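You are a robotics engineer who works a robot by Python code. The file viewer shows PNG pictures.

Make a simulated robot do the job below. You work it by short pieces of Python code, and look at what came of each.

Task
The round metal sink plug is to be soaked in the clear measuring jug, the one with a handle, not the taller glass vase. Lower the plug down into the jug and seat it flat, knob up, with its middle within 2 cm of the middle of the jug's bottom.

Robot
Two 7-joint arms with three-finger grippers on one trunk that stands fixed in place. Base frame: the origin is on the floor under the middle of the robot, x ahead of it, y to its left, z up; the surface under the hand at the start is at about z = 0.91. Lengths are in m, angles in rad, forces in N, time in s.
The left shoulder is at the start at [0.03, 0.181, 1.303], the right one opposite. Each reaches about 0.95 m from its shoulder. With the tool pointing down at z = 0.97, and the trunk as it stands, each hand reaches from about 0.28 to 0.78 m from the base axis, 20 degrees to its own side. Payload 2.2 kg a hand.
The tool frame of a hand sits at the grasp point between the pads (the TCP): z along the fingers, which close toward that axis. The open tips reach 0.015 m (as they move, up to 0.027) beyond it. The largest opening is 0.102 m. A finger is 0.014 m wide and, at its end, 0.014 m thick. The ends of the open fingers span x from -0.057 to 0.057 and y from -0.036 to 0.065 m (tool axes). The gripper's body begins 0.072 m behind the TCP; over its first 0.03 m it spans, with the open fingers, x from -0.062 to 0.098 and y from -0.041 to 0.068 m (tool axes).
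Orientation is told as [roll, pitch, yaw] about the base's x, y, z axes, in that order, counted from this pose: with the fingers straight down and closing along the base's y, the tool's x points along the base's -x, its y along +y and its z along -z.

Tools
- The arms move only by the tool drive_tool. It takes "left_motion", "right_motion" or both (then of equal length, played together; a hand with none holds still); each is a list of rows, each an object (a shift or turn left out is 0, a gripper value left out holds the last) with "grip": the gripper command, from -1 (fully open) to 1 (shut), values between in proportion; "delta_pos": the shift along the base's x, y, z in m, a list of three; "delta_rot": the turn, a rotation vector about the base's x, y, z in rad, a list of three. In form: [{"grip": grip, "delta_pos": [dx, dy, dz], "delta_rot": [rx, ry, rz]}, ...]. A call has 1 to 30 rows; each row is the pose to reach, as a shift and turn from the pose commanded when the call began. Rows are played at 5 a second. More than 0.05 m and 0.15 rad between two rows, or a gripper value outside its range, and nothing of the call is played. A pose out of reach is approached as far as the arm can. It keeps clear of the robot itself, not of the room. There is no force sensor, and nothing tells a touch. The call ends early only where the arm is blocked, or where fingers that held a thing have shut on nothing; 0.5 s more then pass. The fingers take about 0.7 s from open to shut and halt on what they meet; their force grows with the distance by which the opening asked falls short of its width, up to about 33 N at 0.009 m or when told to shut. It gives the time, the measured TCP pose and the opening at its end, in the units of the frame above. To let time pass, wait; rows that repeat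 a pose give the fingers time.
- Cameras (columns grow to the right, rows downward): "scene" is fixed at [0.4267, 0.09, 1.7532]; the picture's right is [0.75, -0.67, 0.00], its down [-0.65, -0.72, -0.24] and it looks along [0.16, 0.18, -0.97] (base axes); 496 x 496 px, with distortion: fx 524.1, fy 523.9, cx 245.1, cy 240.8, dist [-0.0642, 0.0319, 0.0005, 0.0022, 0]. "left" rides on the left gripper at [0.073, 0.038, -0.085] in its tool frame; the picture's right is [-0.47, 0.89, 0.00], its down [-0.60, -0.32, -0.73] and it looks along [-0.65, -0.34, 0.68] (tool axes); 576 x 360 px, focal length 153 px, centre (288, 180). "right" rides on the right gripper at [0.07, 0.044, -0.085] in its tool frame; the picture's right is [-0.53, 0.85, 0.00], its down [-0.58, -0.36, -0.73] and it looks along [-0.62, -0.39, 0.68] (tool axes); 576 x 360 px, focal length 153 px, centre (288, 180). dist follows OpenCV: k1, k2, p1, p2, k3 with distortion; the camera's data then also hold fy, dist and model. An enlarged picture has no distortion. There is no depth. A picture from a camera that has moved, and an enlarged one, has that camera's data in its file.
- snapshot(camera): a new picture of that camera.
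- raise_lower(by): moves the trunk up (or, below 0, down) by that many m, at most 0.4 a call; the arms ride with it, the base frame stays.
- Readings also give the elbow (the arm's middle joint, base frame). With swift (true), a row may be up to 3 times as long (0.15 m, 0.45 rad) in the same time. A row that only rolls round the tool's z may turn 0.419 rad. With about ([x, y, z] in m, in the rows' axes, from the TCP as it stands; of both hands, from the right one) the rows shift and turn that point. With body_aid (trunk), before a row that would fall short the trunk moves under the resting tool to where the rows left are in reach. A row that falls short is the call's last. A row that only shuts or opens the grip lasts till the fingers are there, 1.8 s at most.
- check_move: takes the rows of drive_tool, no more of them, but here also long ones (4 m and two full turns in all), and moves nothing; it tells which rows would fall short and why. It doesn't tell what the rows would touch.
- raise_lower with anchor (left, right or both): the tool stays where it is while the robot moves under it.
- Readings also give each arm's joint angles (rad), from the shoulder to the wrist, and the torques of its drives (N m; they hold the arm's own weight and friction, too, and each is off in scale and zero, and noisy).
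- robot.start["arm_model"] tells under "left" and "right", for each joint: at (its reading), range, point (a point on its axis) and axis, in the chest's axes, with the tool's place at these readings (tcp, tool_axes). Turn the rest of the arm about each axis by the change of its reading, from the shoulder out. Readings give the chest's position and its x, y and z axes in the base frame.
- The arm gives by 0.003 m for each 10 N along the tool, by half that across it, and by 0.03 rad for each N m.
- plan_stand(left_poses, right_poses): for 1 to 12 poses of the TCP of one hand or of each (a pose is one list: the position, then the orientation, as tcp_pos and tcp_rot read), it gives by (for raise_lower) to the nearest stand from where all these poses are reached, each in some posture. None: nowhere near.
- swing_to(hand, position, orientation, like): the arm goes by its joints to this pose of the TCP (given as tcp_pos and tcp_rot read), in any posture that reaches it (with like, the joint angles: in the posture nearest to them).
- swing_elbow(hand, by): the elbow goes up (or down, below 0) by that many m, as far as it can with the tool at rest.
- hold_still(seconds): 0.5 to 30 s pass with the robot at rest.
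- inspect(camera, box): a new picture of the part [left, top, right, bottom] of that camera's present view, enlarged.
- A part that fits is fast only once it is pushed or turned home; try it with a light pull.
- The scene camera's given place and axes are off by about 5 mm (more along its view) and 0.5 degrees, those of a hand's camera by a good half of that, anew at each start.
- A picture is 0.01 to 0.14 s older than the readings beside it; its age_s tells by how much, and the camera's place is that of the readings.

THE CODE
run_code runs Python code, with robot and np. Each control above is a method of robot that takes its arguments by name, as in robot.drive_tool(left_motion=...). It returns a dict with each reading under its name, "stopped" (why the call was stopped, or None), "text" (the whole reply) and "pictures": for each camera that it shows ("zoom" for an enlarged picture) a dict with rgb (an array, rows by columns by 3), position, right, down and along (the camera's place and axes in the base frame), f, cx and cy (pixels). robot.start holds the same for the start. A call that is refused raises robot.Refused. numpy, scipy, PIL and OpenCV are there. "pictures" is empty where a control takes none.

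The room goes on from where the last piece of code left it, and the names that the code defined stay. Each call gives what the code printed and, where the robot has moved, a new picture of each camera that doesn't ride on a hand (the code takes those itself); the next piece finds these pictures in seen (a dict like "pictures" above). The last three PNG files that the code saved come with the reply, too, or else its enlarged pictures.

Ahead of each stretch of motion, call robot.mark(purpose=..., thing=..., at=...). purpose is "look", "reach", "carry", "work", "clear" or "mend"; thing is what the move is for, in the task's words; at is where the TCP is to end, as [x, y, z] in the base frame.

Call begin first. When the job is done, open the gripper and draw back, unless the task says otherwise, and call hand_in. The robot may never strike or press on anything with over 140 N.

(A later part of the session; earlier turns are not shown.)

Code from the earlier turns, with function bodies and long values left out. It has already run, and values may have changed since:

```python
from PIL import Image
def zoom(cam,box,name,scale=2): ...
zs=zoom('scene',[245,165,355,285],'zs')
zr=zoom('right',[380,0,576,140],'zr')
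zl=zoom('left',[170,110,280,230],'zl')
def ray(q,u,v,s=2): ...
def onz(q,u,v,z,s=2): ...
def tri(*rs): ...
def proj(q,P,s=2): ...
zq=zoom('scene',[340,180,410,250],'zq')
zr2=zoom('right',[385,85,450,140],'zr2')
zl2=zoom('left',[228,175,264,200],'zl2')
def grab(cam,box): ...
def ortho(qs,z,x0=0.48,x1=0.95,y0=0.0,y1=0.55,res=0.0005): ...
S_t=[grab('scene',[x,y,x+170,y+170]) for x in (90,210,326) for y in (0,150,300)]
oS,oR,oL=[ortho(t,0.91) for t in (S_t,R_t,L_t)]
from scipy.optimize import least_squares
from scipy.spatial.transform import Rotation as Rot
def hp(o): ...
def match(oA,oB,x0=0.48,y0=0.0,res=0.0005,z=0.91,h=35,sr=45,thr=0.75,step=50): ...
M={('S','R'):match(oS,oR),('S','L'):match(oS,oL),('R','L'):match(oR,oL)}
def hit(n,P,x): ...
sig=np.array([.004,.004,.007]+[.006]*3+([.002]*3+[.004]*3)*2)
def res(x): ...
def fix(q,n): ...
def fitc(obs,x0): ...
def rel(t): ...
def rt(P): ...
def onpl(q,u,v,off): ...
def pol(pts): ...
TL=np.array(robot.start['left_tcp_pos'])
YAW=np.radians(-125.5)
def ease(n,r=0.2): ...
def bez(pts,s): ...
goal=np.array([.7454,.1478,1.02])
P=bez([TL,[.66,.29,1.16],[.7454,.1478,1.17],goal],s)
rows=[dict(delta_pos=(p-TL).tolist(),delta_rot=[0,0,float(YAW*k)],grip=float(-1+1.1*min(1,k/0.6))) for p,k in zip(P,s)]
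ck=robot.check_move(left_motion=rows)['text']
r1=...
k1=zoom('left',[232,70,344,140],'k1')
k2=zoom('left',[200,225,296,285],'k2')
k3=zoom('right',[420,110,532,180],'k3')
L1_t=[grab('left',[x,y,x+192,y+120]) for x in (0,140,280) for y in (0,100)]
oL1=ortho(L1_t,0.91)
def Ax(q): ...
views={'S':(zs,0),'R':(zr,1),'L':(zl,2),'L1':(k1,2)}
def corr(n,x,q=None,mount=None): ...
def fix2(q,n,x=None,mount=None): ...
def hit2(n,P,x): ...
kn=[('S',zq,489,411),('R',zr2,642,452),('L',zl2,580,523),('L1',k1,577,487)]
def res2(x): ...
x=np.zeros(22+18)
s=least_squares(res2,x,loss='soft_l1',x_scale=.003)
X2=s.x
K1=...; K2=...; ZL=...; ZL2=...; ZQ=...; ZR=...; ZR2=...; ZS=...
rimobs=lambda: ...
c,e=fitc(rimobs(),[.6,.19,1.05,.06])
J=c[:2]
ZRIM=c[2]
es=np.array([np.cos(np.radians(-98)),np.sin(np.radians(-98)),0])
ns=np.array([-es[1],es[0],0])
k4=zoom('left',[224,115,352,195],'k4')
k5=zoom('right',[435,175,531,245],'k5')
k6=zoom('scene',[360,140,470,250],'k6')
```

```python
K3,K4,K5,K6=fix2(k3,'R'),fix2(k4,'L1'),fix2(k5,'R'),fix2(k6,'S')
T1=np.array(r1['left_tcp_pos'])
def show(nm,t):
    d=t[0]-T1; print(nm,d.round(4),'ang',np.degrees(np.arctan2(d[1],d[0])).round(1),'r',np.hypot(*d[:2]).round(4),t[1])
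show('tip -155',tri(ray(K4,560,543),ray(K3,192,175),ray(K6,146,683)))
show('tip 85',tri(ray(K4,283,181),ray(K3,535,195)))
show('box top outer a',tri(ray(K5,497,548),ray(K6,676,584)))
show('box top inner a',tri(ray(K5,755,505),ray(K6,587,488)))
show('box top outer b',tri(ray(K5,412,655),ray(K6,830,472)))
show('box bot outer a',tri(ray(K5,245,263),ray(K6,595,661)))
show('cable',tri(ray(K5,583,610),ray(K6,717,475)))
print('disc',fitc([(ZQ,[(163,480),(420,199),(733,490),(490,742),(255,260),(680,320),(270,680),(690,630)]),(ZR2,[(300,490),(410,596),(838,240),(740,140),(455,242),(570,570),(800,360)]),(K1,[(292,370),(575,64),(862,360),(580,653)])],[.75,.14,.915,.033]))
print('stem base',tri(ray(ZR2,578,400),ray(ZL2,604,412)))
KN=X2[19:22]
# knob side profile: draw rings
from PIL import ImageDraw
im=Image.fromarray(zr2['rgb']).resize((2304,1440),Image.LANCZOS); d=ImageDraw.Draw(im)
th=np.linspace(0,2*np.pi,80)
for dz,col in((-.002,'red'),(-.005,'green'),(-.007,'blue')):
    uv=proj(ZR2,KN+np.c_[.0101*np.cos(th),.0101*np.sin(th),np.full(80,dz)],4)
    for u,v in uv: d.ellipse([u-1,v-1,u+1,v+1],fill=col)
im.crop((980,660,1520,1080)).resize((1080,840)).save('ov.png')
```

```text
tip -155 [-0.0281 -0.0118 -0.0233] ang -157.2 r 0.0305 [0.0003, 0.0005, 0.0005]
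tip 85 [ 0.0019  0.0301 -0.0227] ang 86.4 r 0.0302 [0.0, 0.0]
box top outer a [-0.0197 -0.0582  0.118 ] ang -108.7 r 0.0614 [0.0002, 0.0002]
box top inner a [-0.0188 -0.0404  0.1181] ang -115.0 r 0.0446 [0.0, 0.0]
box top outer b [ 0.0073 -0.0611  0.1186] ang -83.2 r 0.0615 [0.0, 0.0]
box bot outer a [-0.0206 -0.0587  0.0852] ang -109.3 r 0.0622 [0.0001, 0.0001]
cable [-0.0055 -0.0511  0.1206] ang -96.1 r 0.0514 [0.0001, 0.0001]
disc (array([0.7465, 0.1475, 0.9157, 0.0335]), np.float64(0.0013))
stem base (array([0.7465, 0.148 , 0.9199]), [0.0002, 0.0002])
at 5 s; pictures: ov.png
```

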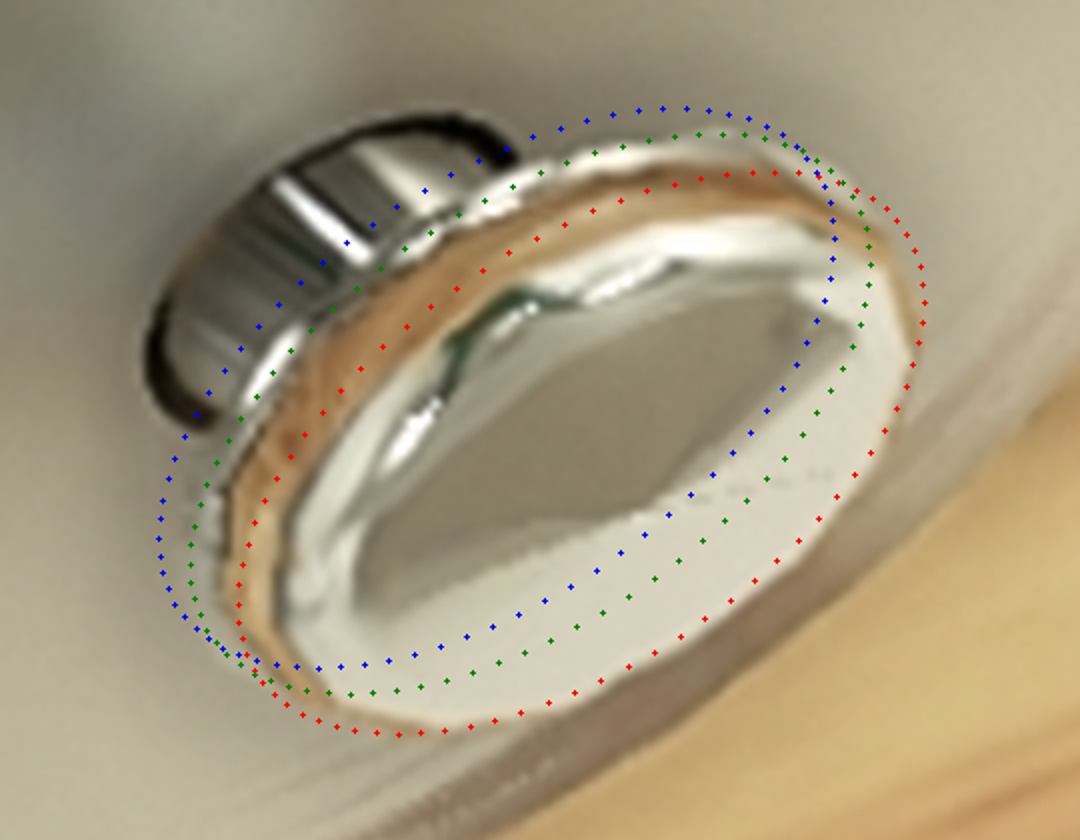

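```python
cmd=goal.copy()
def go(P,grips=None,extra=[]):
    global cmd
    rows=[dict(delta_pos=(p-cmd).tolist(),**({} if grips is None else {'grip':float(grips[i])})) for i,p in enumerate(P)]
    rows+=[dict(rows[-1],grip=g) for g in extra]
    ck=robot.check_move(left_motion=rows)['text']
    assert 'every row' in ck, ck
    r=robot.drive_tool(left_motion=rows); cmd=np.array(P[-1])
    print({k:r[k] for k in('stopped','time_s','left_tcp_pos','left_tcp_rot','left_opening','left_joint torques','left_elbow','right_tcp_pos')})
    return r
G=np.array([.7468,.1480,.9545])
robot.mark(purpose='reach',thing='sink plug',at=G.tolist())
r2=go(bez([cmd,G],ease(6,.35)),extra=[1.0])
m1=zoom('left',[216,100,360,190],'m1')
m2=zoom('right',[385,85,481,145],'m2')
```

```text
{'stopped': None, 'time_s': 8.9, 'left_tcp_pos': [0.7474, 0.1473, 0.9554], 'left_tcp_rot': [-0.004, -0.005, -2.189], 'left_opening': 0.0172, 'left_joint torques': [-8.13, -20.97, -13.72, -6.89, -0.21, 0.06, -0.04], 'left_elbow': [0.4061, 0.176, 1.2761], 'right_tcp_pos': [0.5745, -0.0352, 1.1208]}
m1 (360, 576, 3) {'position': array([0.8216, 0.1855, 1.0406]), 'right': array([ 0.4525, -0.8917, -0.0027]), 'down': array([-0.6053, -0.3094,  0.7334]), 'along': array([-0.6548, -0.3302, -0.6798]), 'f': 610.4, 'cx': 288.0, 'cy': 320.0, 'age_s': 0.032}
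m2 (360, 576, 3) {'position': array([0.5036, 0.0087, 1.204 ]), 'right': array([ 0.5339,  0.8456, -0.0022]), 'down': array([ 0.5786, -0.3635,  0.7301]), 'along': array([ 0.6166, -0.391 , -0.6833]), 'f': 915.5, 'cx': -582.0, 'cy': 570.0, 'age_s': 0.041}
at 9 s; pictures: scene, m1.png, m2.png
```

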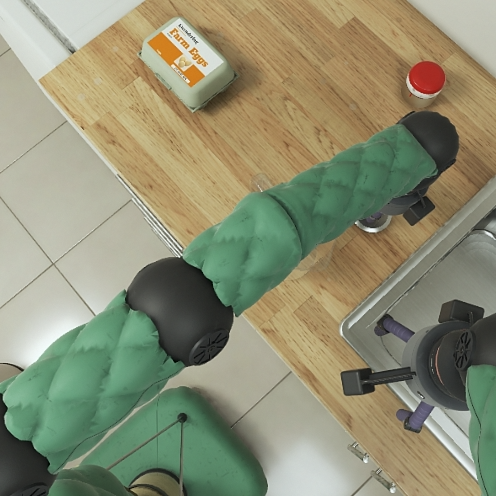

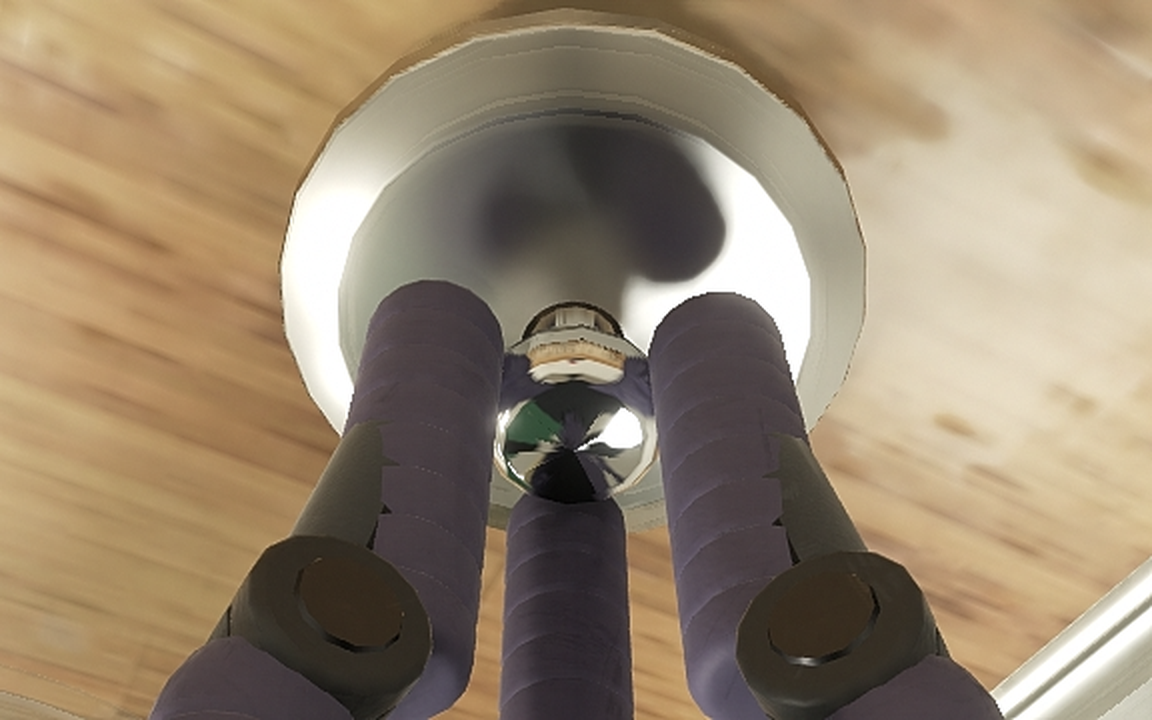

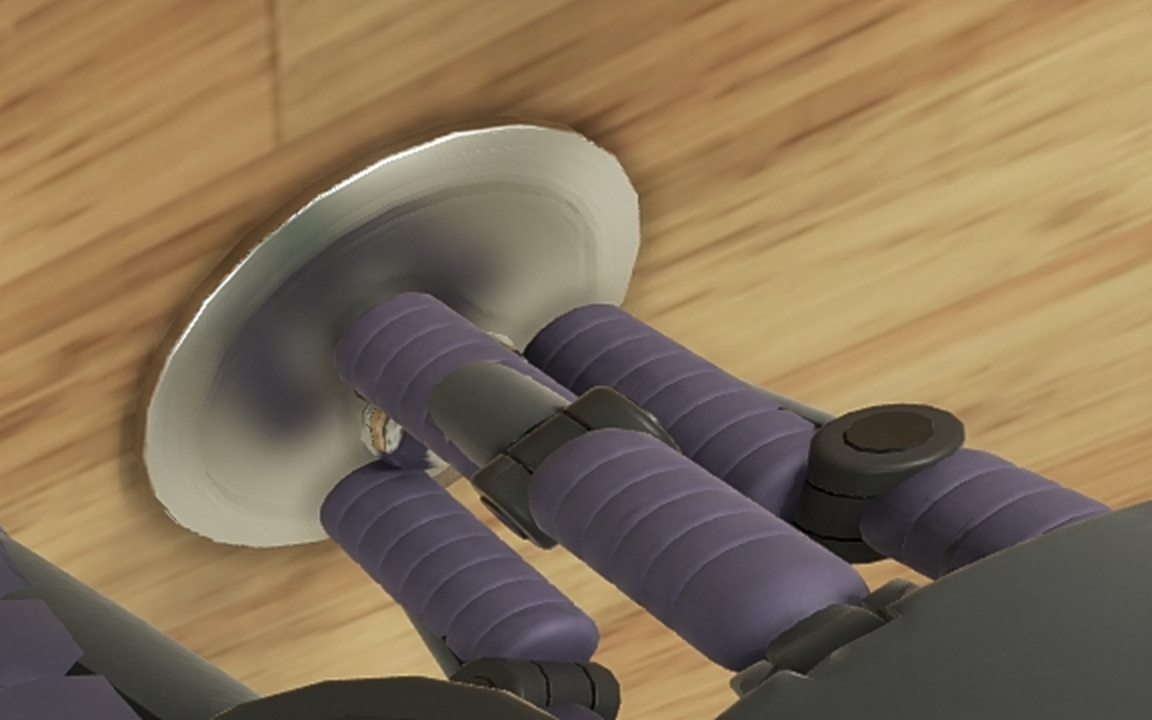

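```python
A=np.r_[J-0.010*es[:2],1.122]
P=bez([cmd,[*cmd[:2],1.10],[.735,.153,1.16],[.65,.187,1.145],A],ease(14,.3))
print(np.c_[P,np.hypot(*(P[:,:2]-J).T)-.094,P[:,2]-.0445-ZRIM].round(3))
robot.mark(purpose='carry',thing='sink plug',at=[float(A[0]),float(A[1]),.959])
r3=go(P)
n0=robot.snapshot(camera='left')['pictures']['left']
n1=zoom('left',[128,40,448,240],'n1')
n2=zoom('left',[216,100,360,190],'n2')
n3=zoom('right',[400,0,576,110],'n3')
```

```text
[[ 0.747  0.148  0.958  0.06  -0.142]
 [ 0.747  0.148  0.969  0.06  -0.131]
 [ 0.746  0.148  0.988  0.06  -0.113]
 [ 0.746  0.148  1.013  0.059 -0.087]
 [ 0.743  0.15   1.044  0.056 -0.056]
 [ 0.738  0.152  1.074  0.051 -0.026]
 [ 0.728  0.156  1.103  0.04   0.003]
 [ 0.709  0.163  1.126  0.02   0.026]
 [ 0.683  0.174  1.137 -0.009  0.037]
 [ 0.654  0.185  1.138 -0.039  0.037]
 [ 0.631  0.194  1.133 -0.064  0.032]
 [ 0.614  0.201  1.127 -0.079  0.027]
 [ 0.605  0.204  1.123 -0.084  0.023]
 [ 0.602  0.206  1.122 -0.084  0.022]]
{'stopped': None, 'time_s': 13.0, 'left_tcp_pos': [0.6006, 0.2057, 1.1239], 'left_tcp_rot': [-0.004, -0.005, -2.19], 'left_opening': 0.0172, 'left_joint torques': [-6.5, -16.22, -12.85, -6.71, -0.03, -0.17, 0.0], 'left_elbow': [0.3051, 0.2678, 1.5349], 'right_tcp_pos': [0.5746, -0.0348, 1.1208]}
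n1 (360, 576, 3) {'position': array([0.6749, 0.2428, 1.2094]), 'right': array([ 0.4512, -0.8924, -0.0032]), 'down': array([-0.6051, -0.3085,  0.7339]), 'along': array([-0.656 , -0.3292, -0.6792]), 'f': 274.7, 'cx': 288.0, 'cy': 252.0, 'age_s': 0.028}
n2 (360, 576, 3) {'position': array([0.6749, 0.2428, 1.2094]), 'right': array([ 0.4512, -0.8924, -0.0032]), 'down': array([-0.6051, -0.3085,  0.7339]), 'along': array([-0.656 , -0.3292, -0.6792]), 'f': 610.4, 'cx': 288.0, 'cy': 320.0, 'age_s': 0.028}
n3 (360, 576, 3) {'position': array([0.5036, 0.0092, 1.204 ]), 'right': array([ 0.534 ,  0.8455, -0.0026]), 'down': array([ 0.5785, -0.3632,  0.7303]), 'along': array([ 0.6166, -0.3914, -0.6831]), 'f': 499.4, 'cx': -366.5, 'cy': 589.1, 'age_s': 0.037}
at 13 s; pictures: scene, n1.png, n2.png, n3.png
```

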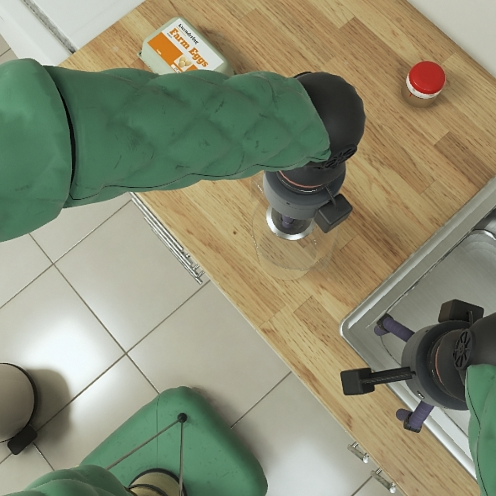

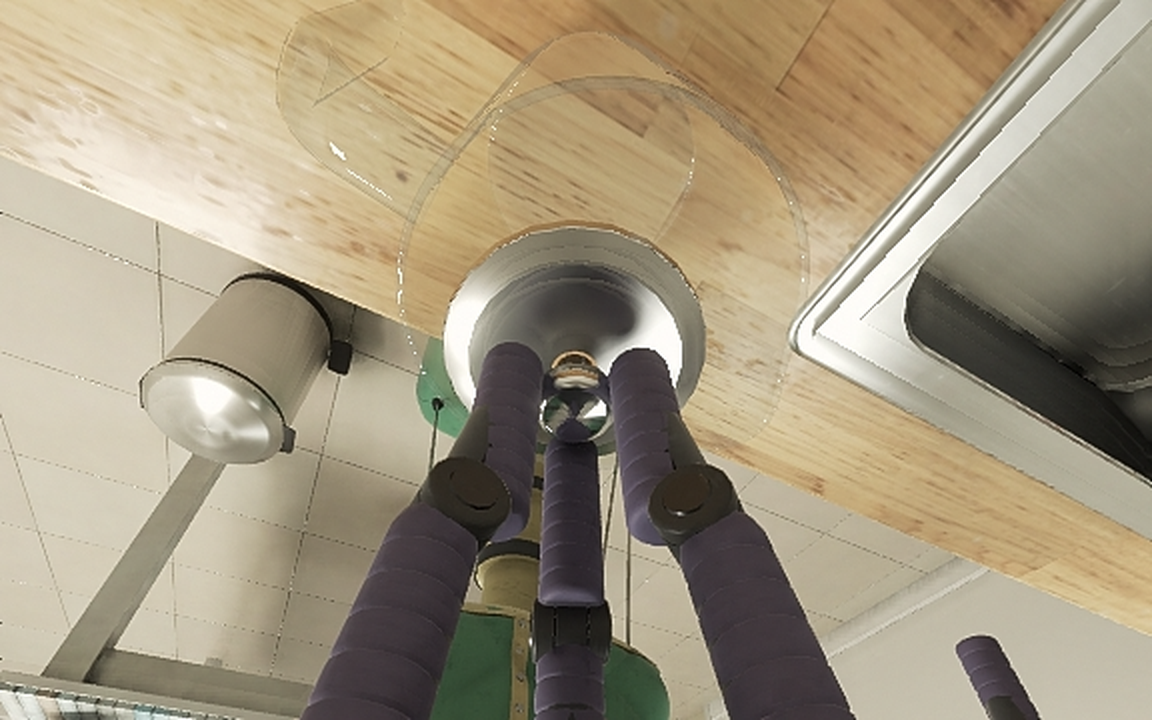

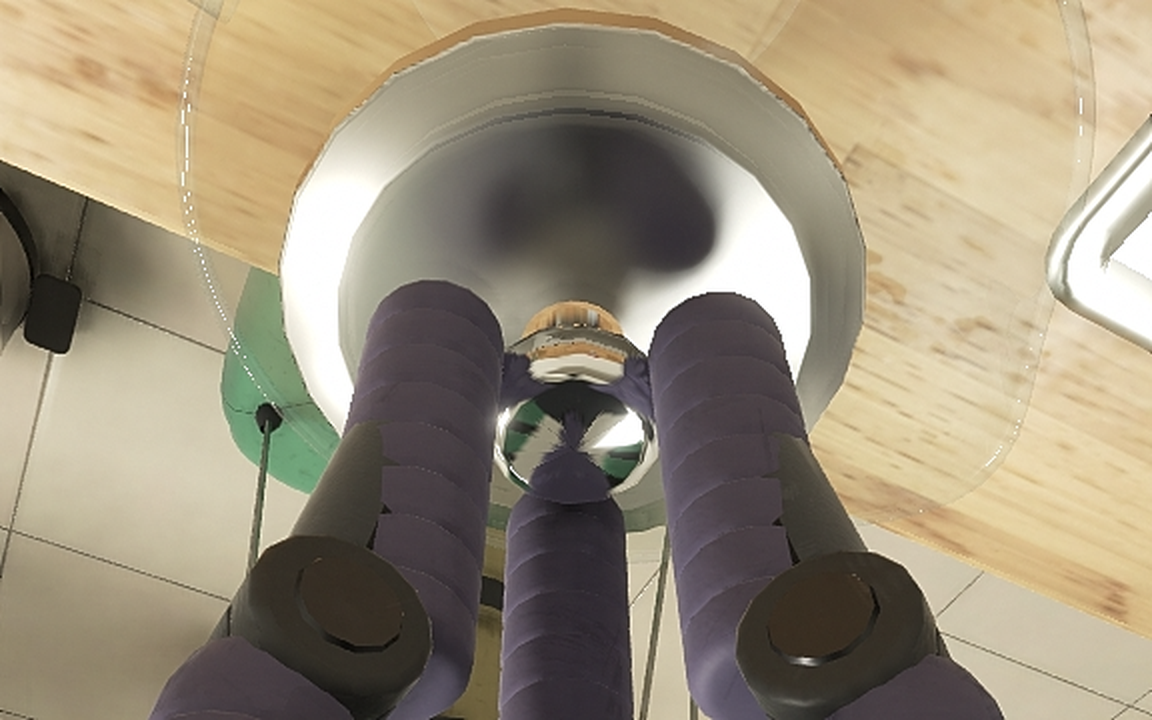

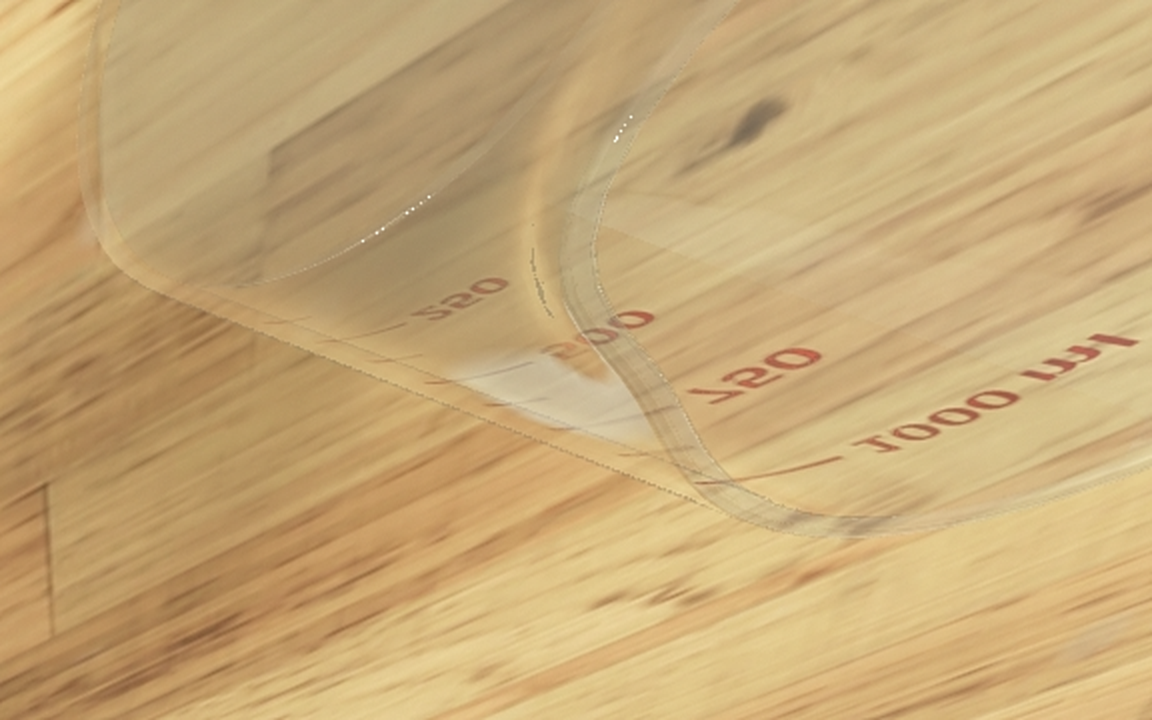

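```python
N1,N2,N3=fix2(n1,'x',mount=2),fix2(n2,'x',mount=2),fix2(n3,'x',mount=1)
N4=fix2(grab('left',[220,40,380,140]),'x',mount=2)
def circ(q,pts,z):
    P=np.array([onz(q,u,v,z) for u,v in pts]); s_=least_squares(lambda p:np.linalg.norm(P[:,:2]-p[:2],axis=1)-p[2],[.6,.19,.05]); return s_.x.round(4),np.abs(s_.fun).max().round(4)
rp=[(397,270),(409,213),(450,145),(520,92),(600,75),(690,90),(760,145),(803,215),(402,330),(420,388)]
for z in(1.054,1.056,1.058): print(z,circ(N1,rp,z))
print('inner bottom',fitc([(ZS,[(150,660),(200,545),(340,470),(440,471),(573,552),(620,635),(633,710)]),(N3,[(270,281),(363,241),(429,197),(500,130)]),(ZR,[(531,189),(579,157)]),(N1,[(693,165),(690,182),(490,135),(497,108)])],[.6,.196,.914,.048]))
print('knob in hand',onz(N2,577,450,r3['left_tcp_pos'][2]-(0.9554-0.9363)).round(4), 'at grasp',onz(fix2(m1,'x',mount=2),577,450,.9363).round(4))
def overlay(q,name,rings):
    im=Image.fromarray(q['rgb']); im=im.resize((im.width*2,im.height*2),Image.LANCZOS); d=ImageDraw.Draw(im)
    for c,r,col in rings:
        for u,v in proj(q,np.array(c)+np.c_[r*np.cos(th),r*np.sin(th),0*th]): d.ellipse([u-1,v-1,u+1,v+1],fill=col)
    im.save(name+'.png')
overlay(N4,'o1',[([*J,ZRIM],.0595,'red'),([*J,.914],.048,'blue')])
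N5=fix2(zoom('scene',[240,165,360,285],'n5'),'S')
```

```text
1.054 (array([0.5968, 0.1956, 0.0613]), np.float64(0.0016))
1.056 (array([0.5978, 0.1962, 0.0605]), np.float64(0.0016))
1.058 (array([0.5988, 0.1968, 0.0597]), np.float64(0.0016))
inner bottom (array([0.6016, 0.197 , 0.9106, 0.0479]), np.float64(0.0009))
knob in hand [0.5993 0.2052 1.1048] at grasp [0.7464 0.148  0.9363]
n5 (496, 496, 3) {'position': array([0.4267, 0.09  , 1.7532]), 'right': array([ 0.7464, -0.6655,  0.    ]), 'down': array([-0.6462, -0.7248, -0.2389]), 'along': array([ 0.159 ,  0.1784, -0.971 ]), 'f': 2158.6, 'cx': 21.3, 'cy': 313.5, 'age_s': 0.062}
at 13 s; pictures: o1.png, n5.png
```

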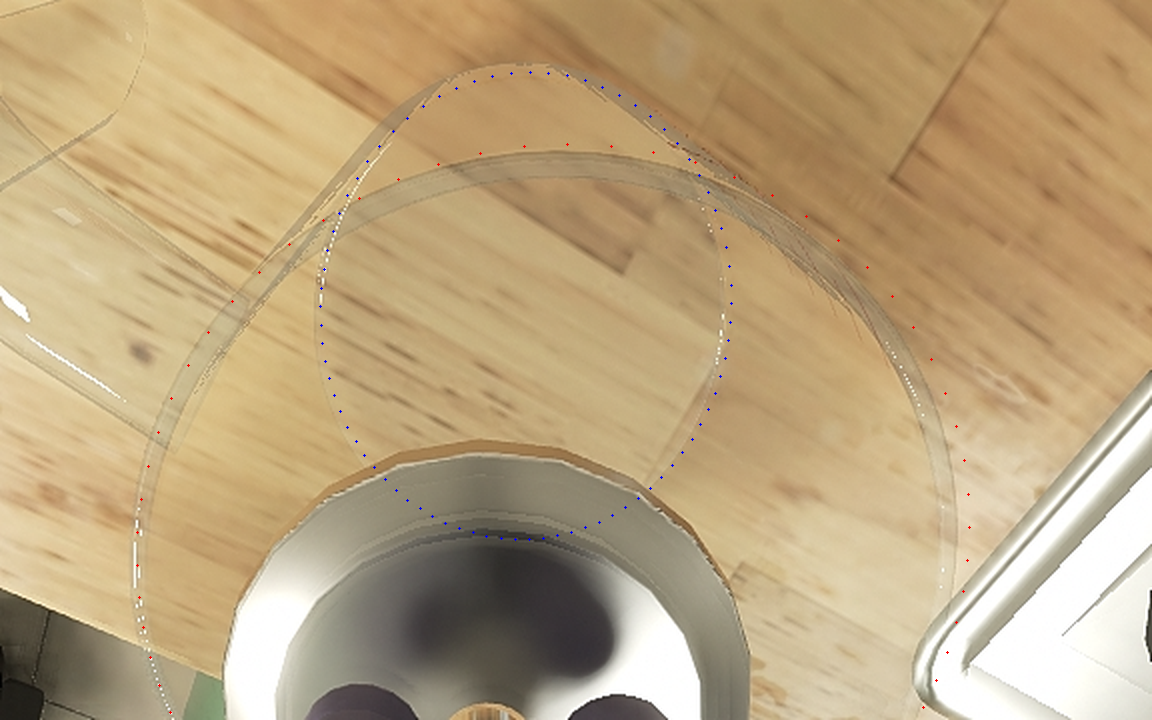

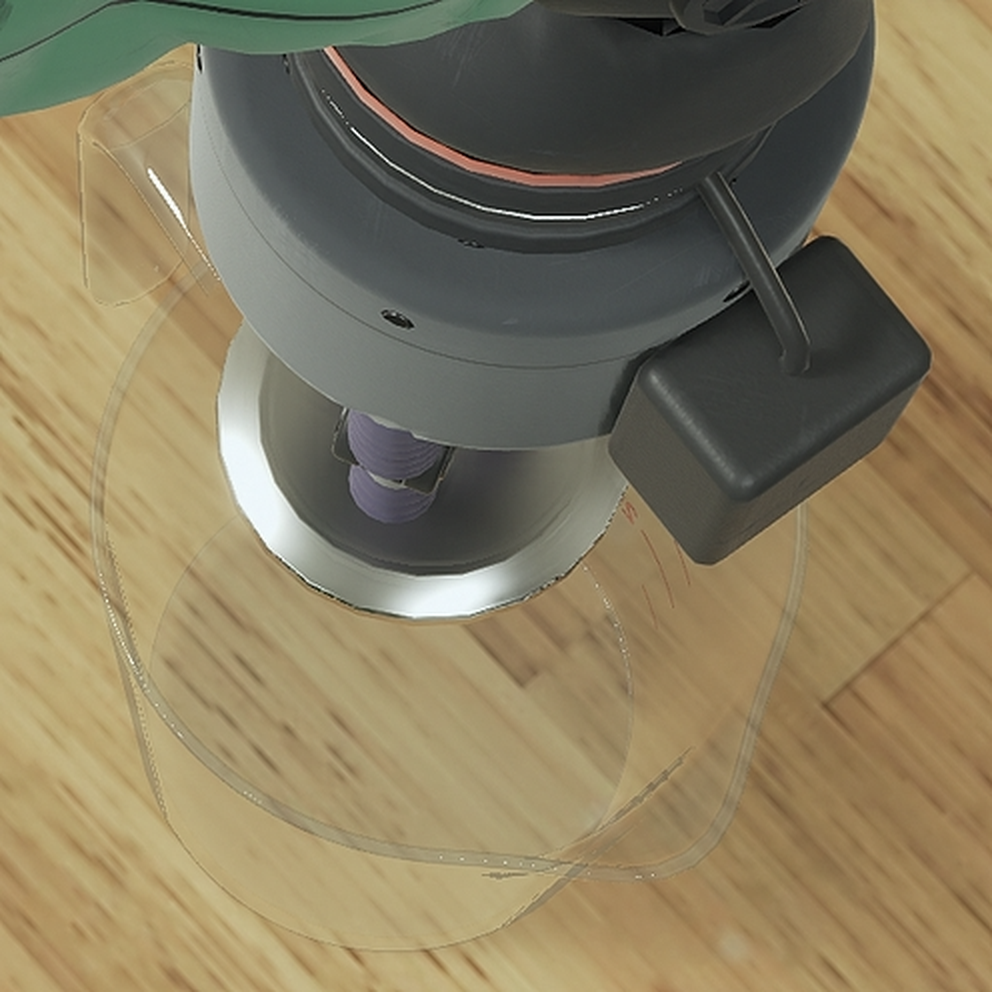

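```python
print('disc from scene',circ(N5,[(217,420),(235,500),(300,585),(420,619),(520,603),(600,535)],1.0842))
B=np.array([.6019,.2057,.990])
robot.mark(purpose='carry',thing='sink plug',at=[.6019,.2057,.958])
r4=go(bez([cmd,B],ease(9,.35)))
p1=fix2(zoom('scene',[240,165,360,285],'p1'),'S')
p2=fix2(zoom('left',[0,0,576,360],'p2'),'x',mount=2)
p3=fix2(zoom('right',[400,0,576,110],'p3'),'x',mount=1)
```

```text
disc from scene (array([0.6002, 0.2047, 0.0331]), np.float64(0.0006))
{'stopped': None, 'time_s': 15.2, 'left_tcp_pos': [0.6016, 0.2053, 0.9925], 'left_tcp_rot': [-0.002, -0.005, -2.19], 'left_opening': 0.0172, 'left_joint torques': [-6.75, -17.34, -12.24, -5.56, -0.16, -0.23, 0.07], 'left_elbow': [0.3521, 0.2659, 1.46], 'right_tcp_pos': [0.5744, -0.0347, 1.1209]}
p1 (496, 496, 3) {'position': array([0.4267, 0.09  , 1.7532]), 'right': array([ 0.7464, -0.6655,  0.    ]), 'down': array([-0.6462, -0.7248, -0.2389]), 'along': array([ 0.159 ,  0.1784, -0.971 ]), 'f': 2158.6, 'cx': 21.3, 'cy': 313.5, 'age_s': 0.044}
p2 (360, 576, 3) {'position': array([0.6762, 0.2426, 1.0768]), 'right': array([ 0.4512, -0.8925,  0.0015]), 'down': array([-0.6063, -0.3054,  0.7342]), 'along': array([-0.6548, -0.3322, -0.6789]), 'f': 152.6, 'cx': 288.0, 'cy': 180.0, 'age_s': 0.044}
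p3 (360, 576, 3) {'position': array([0.5043, 0.0089, 1.2036]), 'right': array([ 0.5331,  0.846 , -0.002 ]), 'down': array([ 0.5783, -0.3627,  0.7308]), 'along': array([ 0.6174, -0.3908, -0.6826]), 'f': 499.4, 'cx': -366.5, 'cy': 589.1, 'age_s': 0.02}
at 15 s; pictures: scene, p1.png, p2.png, p3.png
```

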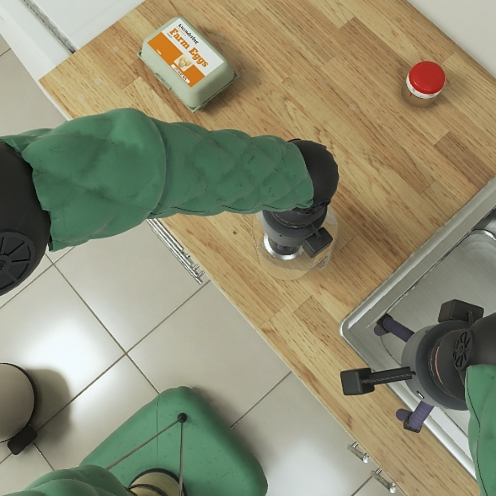

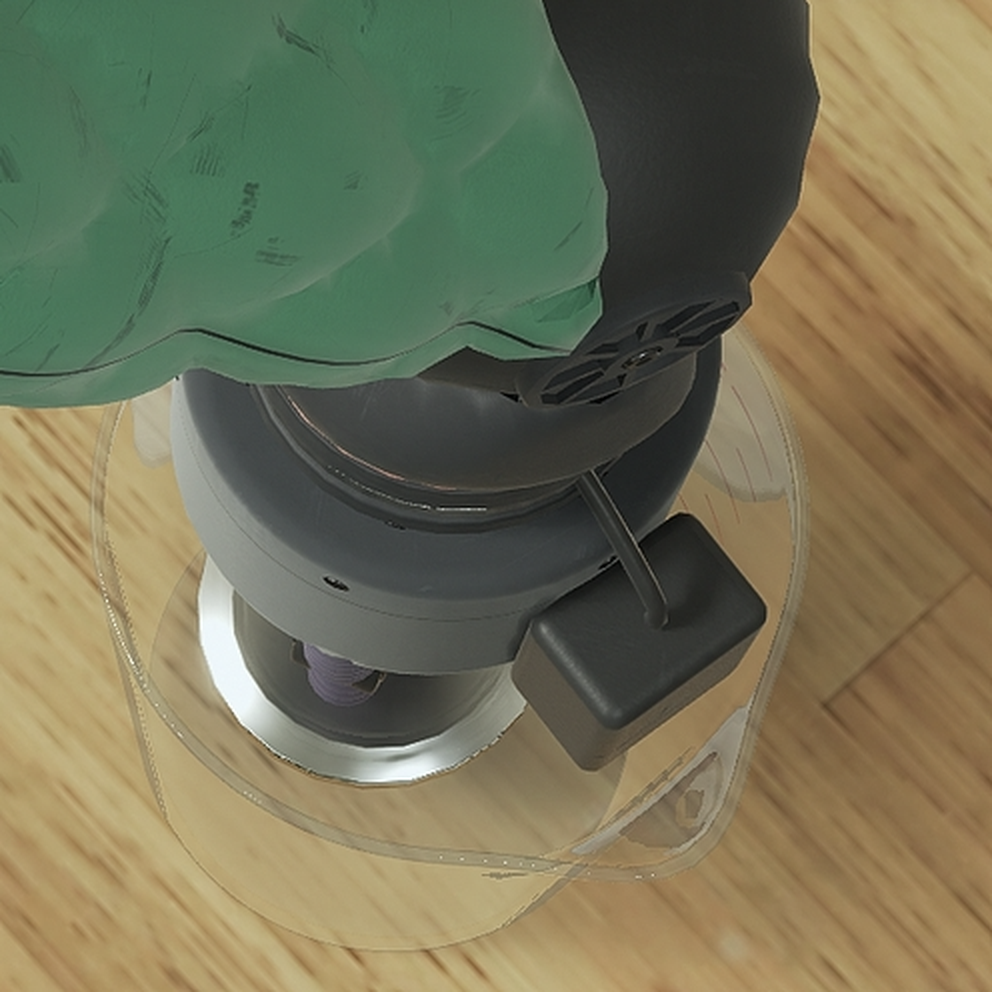

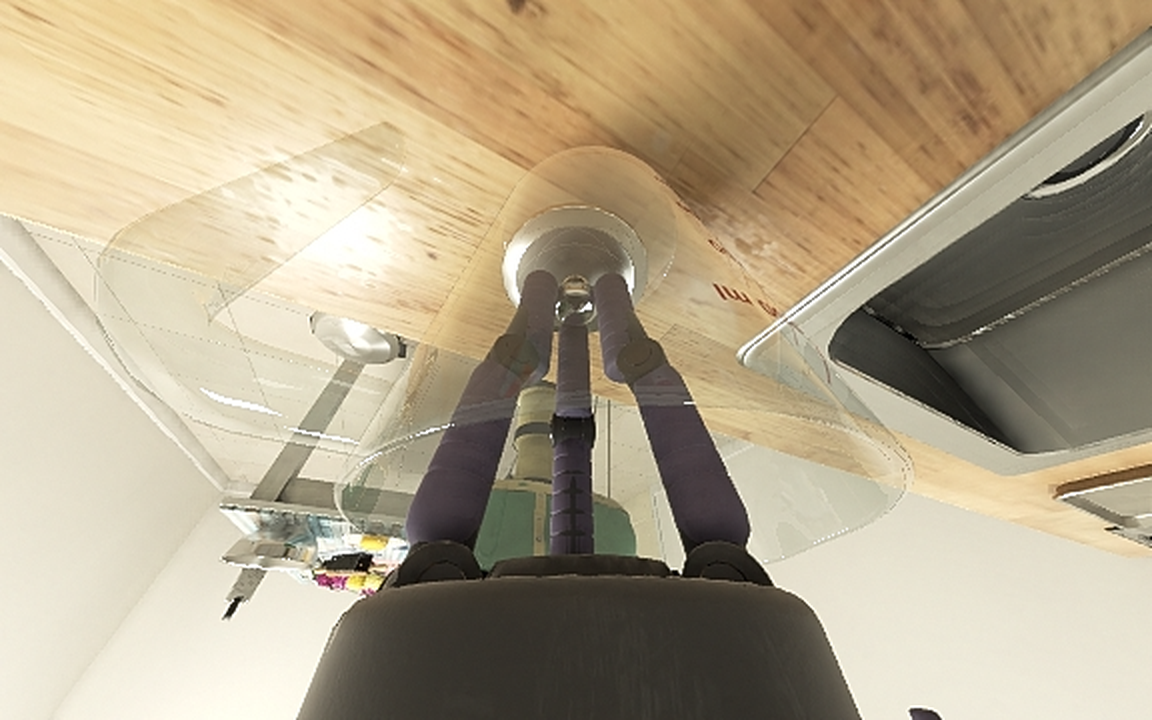

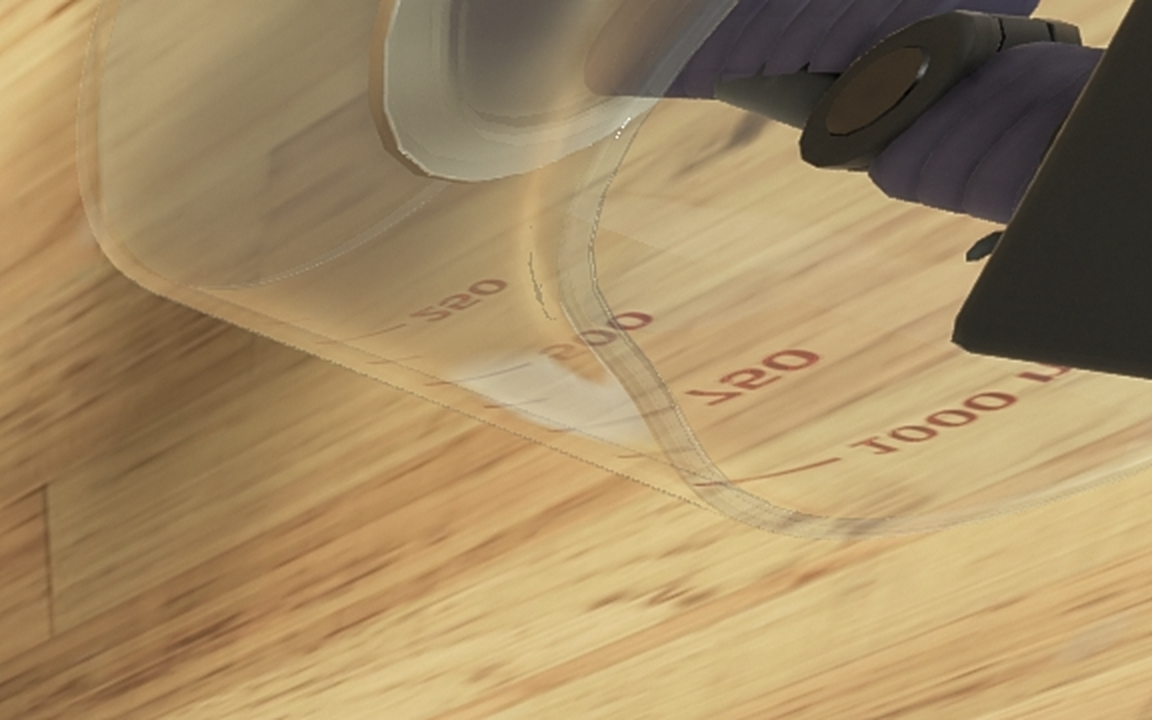

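```python
print('disc now',fitc([(p1,[(197,615),(215,690),(270,755),(380,786),(470,768),(520,720)]),(p3,[(385,75),(393,140),(425,172),(480,180),(560,158),(398,20)])],[.6,.2,.95,.033]))
M2=fix2(m2,'x',mount=1)
print('disc at grasp (R only)',[ (z,circ(M2,[(146,440),(165,510),(240,547),(215,295),(330,193),(460,131),(560,128),(637,195)],z)) for z in(.9157,)])
rp2=[(335,490),(360,453),(420,425),(560,397),(700,398),(830,417),(895,442),(914,470),(890,510),(830,540),(350,520)]
for z in(1.055,1.056,1.057,1.058): print(z,circ(p2,rp2,z))
print('knob',onz(p2,576,311,.9925-.0191),p2['position'])
for nm,(u,v),z in(('box a',(610,722),.118),('box b',(764,620),.1186),('box bot',(590,768),.085)):
    d=onz(p1,u,v,.992+z)[:2]-[.5995,.196]; print(nm,np.degrees(np.arctan2(d[1],d[0])).round(1),np.hypot(*d).round(4))
print('body',circ(p1,[(171,430),(200,505),(270,577),(400,620),(500,613),(715,400),(690,490)],.992+.117))
# camera height over the counter from the grain, now
def camfit(tiles):
    o=ortho(tiles,X2[18]); oS2=ortho([fix2(t,'S') for t in S_t],X2[18]); m=match(oS2,o,z=X2[18],step=30); c=tiles[0]['position']
    def r(p):
        d=Rot.from_rotvec(p[3:]).apply(m[:,1]-c); oo=c+p[:3]
        return ((oo+d*((X2[18]-oo[2])/d[:,2])[:,None])[:,:2]-m[:,0,:2]).ravel()/.0003
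    s_=least_squares(r,np.zeros(6),loss='soft_l1',x_scale=.003); return len(m),(c+s_.x[:3]).round(4),s_.x.round(4)
tl=lambda:[fix2(grab('left',[x,y,x+192,y+120]),'x',mount=2) for x in (0,140,280,384) for y in (0,80)]
print('cam now',camfit(tl()),'cam at L1',camfit([fix2(t,'L1') for t in L1_t]))
```

```text
disc now (array([0.6018, 0.2048, 0.9529, 0.0336]), np.float64(0.0008))
disc at grasp (R only) [(0.9157, (array([-330.1414, -237.6931,  407.4855]), np.float64(0.0253)))]
1.055 (array([0.6042, 0.1983, 0.0555]), np.float64(0.0007))
1.056 (array([0.608 , 0.2007, 0.0524]), np.float64(0.0007))
1.057 (array([0.6118, 0.2031, 0.0494]), np.float64(0.0006))
1.058 (array([0.6155, 0.2056, 0.0463]), np.float64(0.0006))
knob [0.60234126 0.20568063 0.9734    ] [0.67215573 0.24187    1.07303647]
box a -110.0 0.0518
box b -79.0 0.0539
box bot -109.2 0.0521
body (array([0.6028, 0.2077, 0.0436]), np.float64(0.0009))
cam now (39, array([0.673 , 0.2424, 1.0745]), array([ 0.0009,  0.0006,  0.0014, -0.0001,  0.0004, -0.0002])) cam at L1 (106, array([0.8153, 0.1842, 1.1041]), array([ 0.    ,  0.    , -0.0001, -0.    ,  0.0002,  0.0001]))
at 15 s; pictures: 084_zoom.png, 085_zoom.png, 086_zoom.png
```

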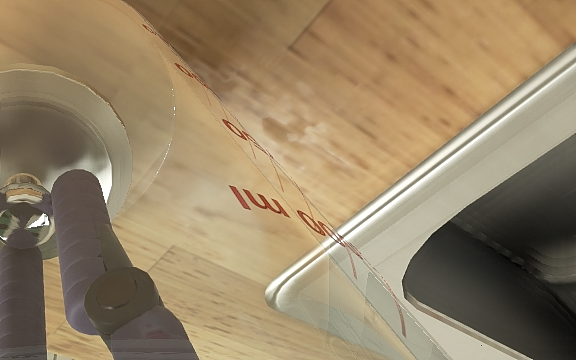

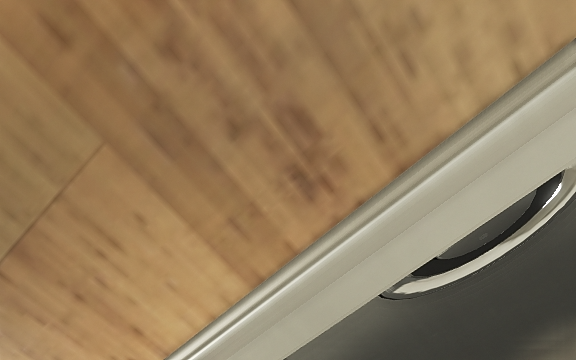

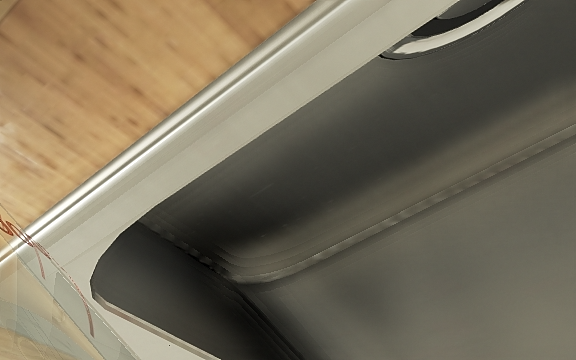

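```python
C=np.array([.6008,.2040,.9560])
robot.mark(purpose='carry',thing='sink plug',at=[.6008,.204,.958])
r5=go(bez([cmd,[*C[:2],.982],[*C[:2],.975],C],ease(7,.45)))
q1=fix2(zoom('scene',[240,165,360,285],'q1'),'S')
q2=fix2(zoom('left',[216,100,360,190],'q2'),'x',mount=2)
q3=fix2(zoom('right',[400,0,576,110],'q3'),'x',mount=1)
print('cam now',camfit(tl()))
```

```text
{'stopped': None, 'time_s': 16.8, 'left_tcp_pos': [0.6007, 0.2042, 0.9604], 'left_tcp_rot': [-0.004, -0.005, -2.19], 'left_opening': 0.0172, 'left_joint torques': [-6.82, -16.29, -10.39, -4.35, -0.11, -0.04, 0.08], 'left_elbow': [0.366, 0.268, 1.4387], 'right_tcp_pos': [0.5744, -0.0348, 1.121]}
q1 (496, 496, 3) {'position': array([0.4267, 0.09  , 1.7532]), 'right': array([ 0.7464, -0.6655,  0.    ]), 'down': array([-0.6462, -0.7248, -0.2389]), 'along': array([ 0.159 ,  0.1784, -0.971 ]), 'f': 2158.6, 'cx': 21.3, 'cy': 313.5, 'age_s': 0.089}
q2 (360, 576, 3) {'position': array([0.6747, 0.2408, 1.0442]), 'right': array([ 0.4508, -0.8926, -0.0025]), 'down': array([-0.6055, -0.3079,  0.7339]), 'along': array([-0.6559, -0.3293, -0.6792]), 'f': 610.4, 'cx': 288.0, 'cy': 320.0, 'age_s': 0.022}
q3 (360, 576, 3) {'position': array([0.5043, 0.0088, 1.2037]), 'right': array([ 0.5331,  0.846 , -0.0019]), 'down': array([ 0.5783, -0.3627,  0.7308]), 'along': array([ 0.6175, -0.3907, -0.6826]), 'f': 499.4, 'cx': -366.5, 'cy': 589.1, 'age_s': 0.031}
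cam now (32, array([0.6716, 0.2403, 1.0418]), array([ 0.001 ,  0.0002,  0.0013, -0.0031, -0.0007,  0.0005]))
at 17 s; pictures: scene, q1.png, q2.png, q3.png
```

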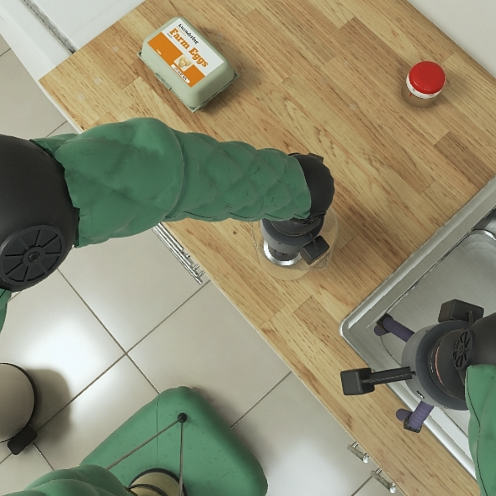

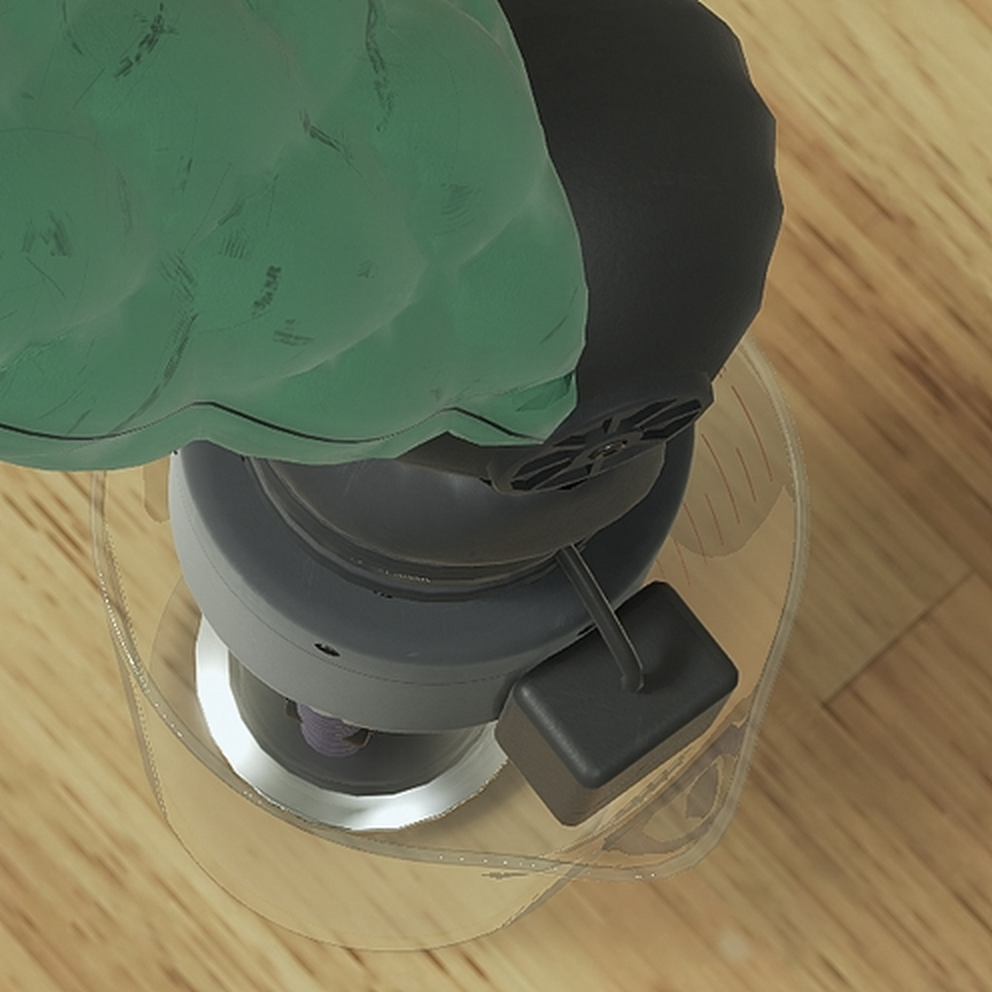

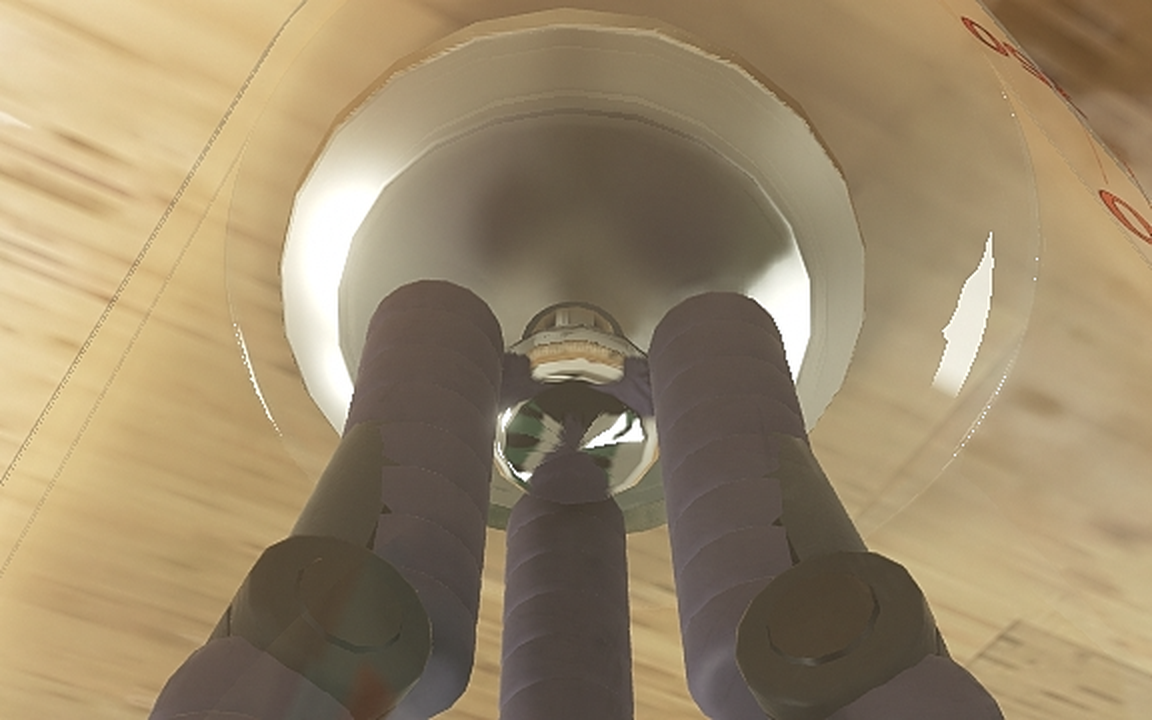

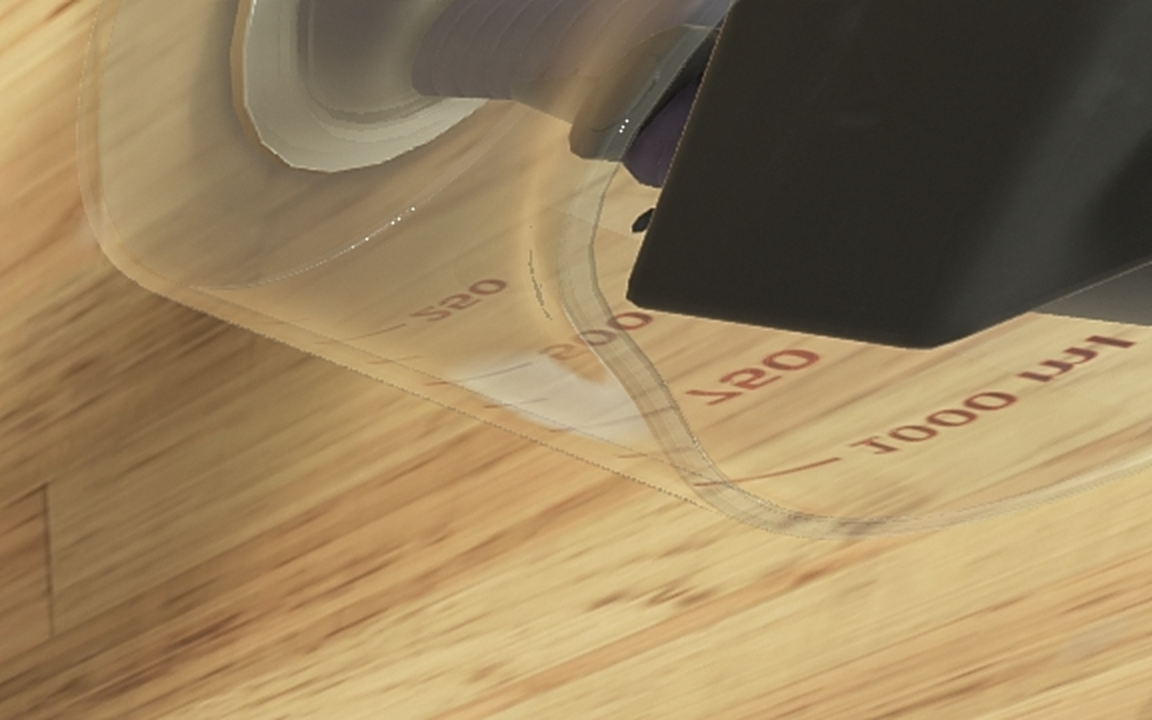

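```python
E=np.array([.585,.275,1.175])
robot.mark(purpose='clear',thing='sink plug',at=E.tolist())
zs_=[.9560,.9565,.962,.975,.995,1.02,1.048,1.076,1.104]
P=[np.r_[C[:2],z] for z in zs_]
tail=bez([P[-1],[*C[:2],1.16],E],np.array([.26,.5,.71,.87,.97,1.]))
P=np.array(P+list(tail))
grips=[.38]*len(zs_)+[.1,-.3,-.7,-1,-1,-1]
r6=go(P,grips)
e1=fix2(zoom('scene',[240,165,360,285],'e1'),'S')
e2=fix2(zoom('left',[230,70,422,190],'e2'),'x',mount=2)
e3=fix2(zoom('right',[400,0,576,110],'e3'),'x',mount=1)
```

```text
{'stopped': None, 'time_s': 20.7, 'left_tcp_pos': [0.5841, 0.274, 1.1773], 'left_tcp_rot': [0.002, 0.0, -2.19], 'left_opening': 0.1, 'left_joint torques': [-5.81, -15.86, -12.48, -6.08, -0.1, 0.0, -0.02], 'left_elbow': [0.2668, 0.2999, 1.5631], 'right_tcp_pos': [0.5753, -0.0334, 1.1209]}
e1 (496, 496, 3) {'position': array([0.4267, 0.09  , 1.7532]), 'right': array([ 0.7464, -0.6655,  0.    ]), 'down': array([-0.6462, -0.7248, -0.2389]), 'along': array([ 0.159 ,  0.1784, -0.971 ]), 'f': 2158.6, 'cx': 21.3, 'cy': 313.5, 'age_s': 0.042}
e2 (360, 576, 3) {'position': array([0.6584, 0.3105, 1.2626]), 'right': array([ 0.4505, -0.8928,  0.0004]), 'down': array([-0.609 , -0.3069,  0.7314]), 'along': array([-0.6528, -0.3298, -0.682 ]), 'f': 457.8, 'cx': 174.0, 'cy': 330.0, 'age_s': 0.042}
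e3 (360, 576, 3) {'position': array([0.5044, 0.0091, 1.2035]), 'right': array([ 0.5331,  0.846 , -0.0023]), 'down': array([ 0.5784, -0.3625,  0.7308]), 'along': array([ 0.6173, -0.3909, -0.6826]), 'f': 499.4, 'cx': -366.5, 'cy': 589.1, 'age_s': 0.051}
at 21 s; pictures: scene, e1.png, e2.png, e3.png
```

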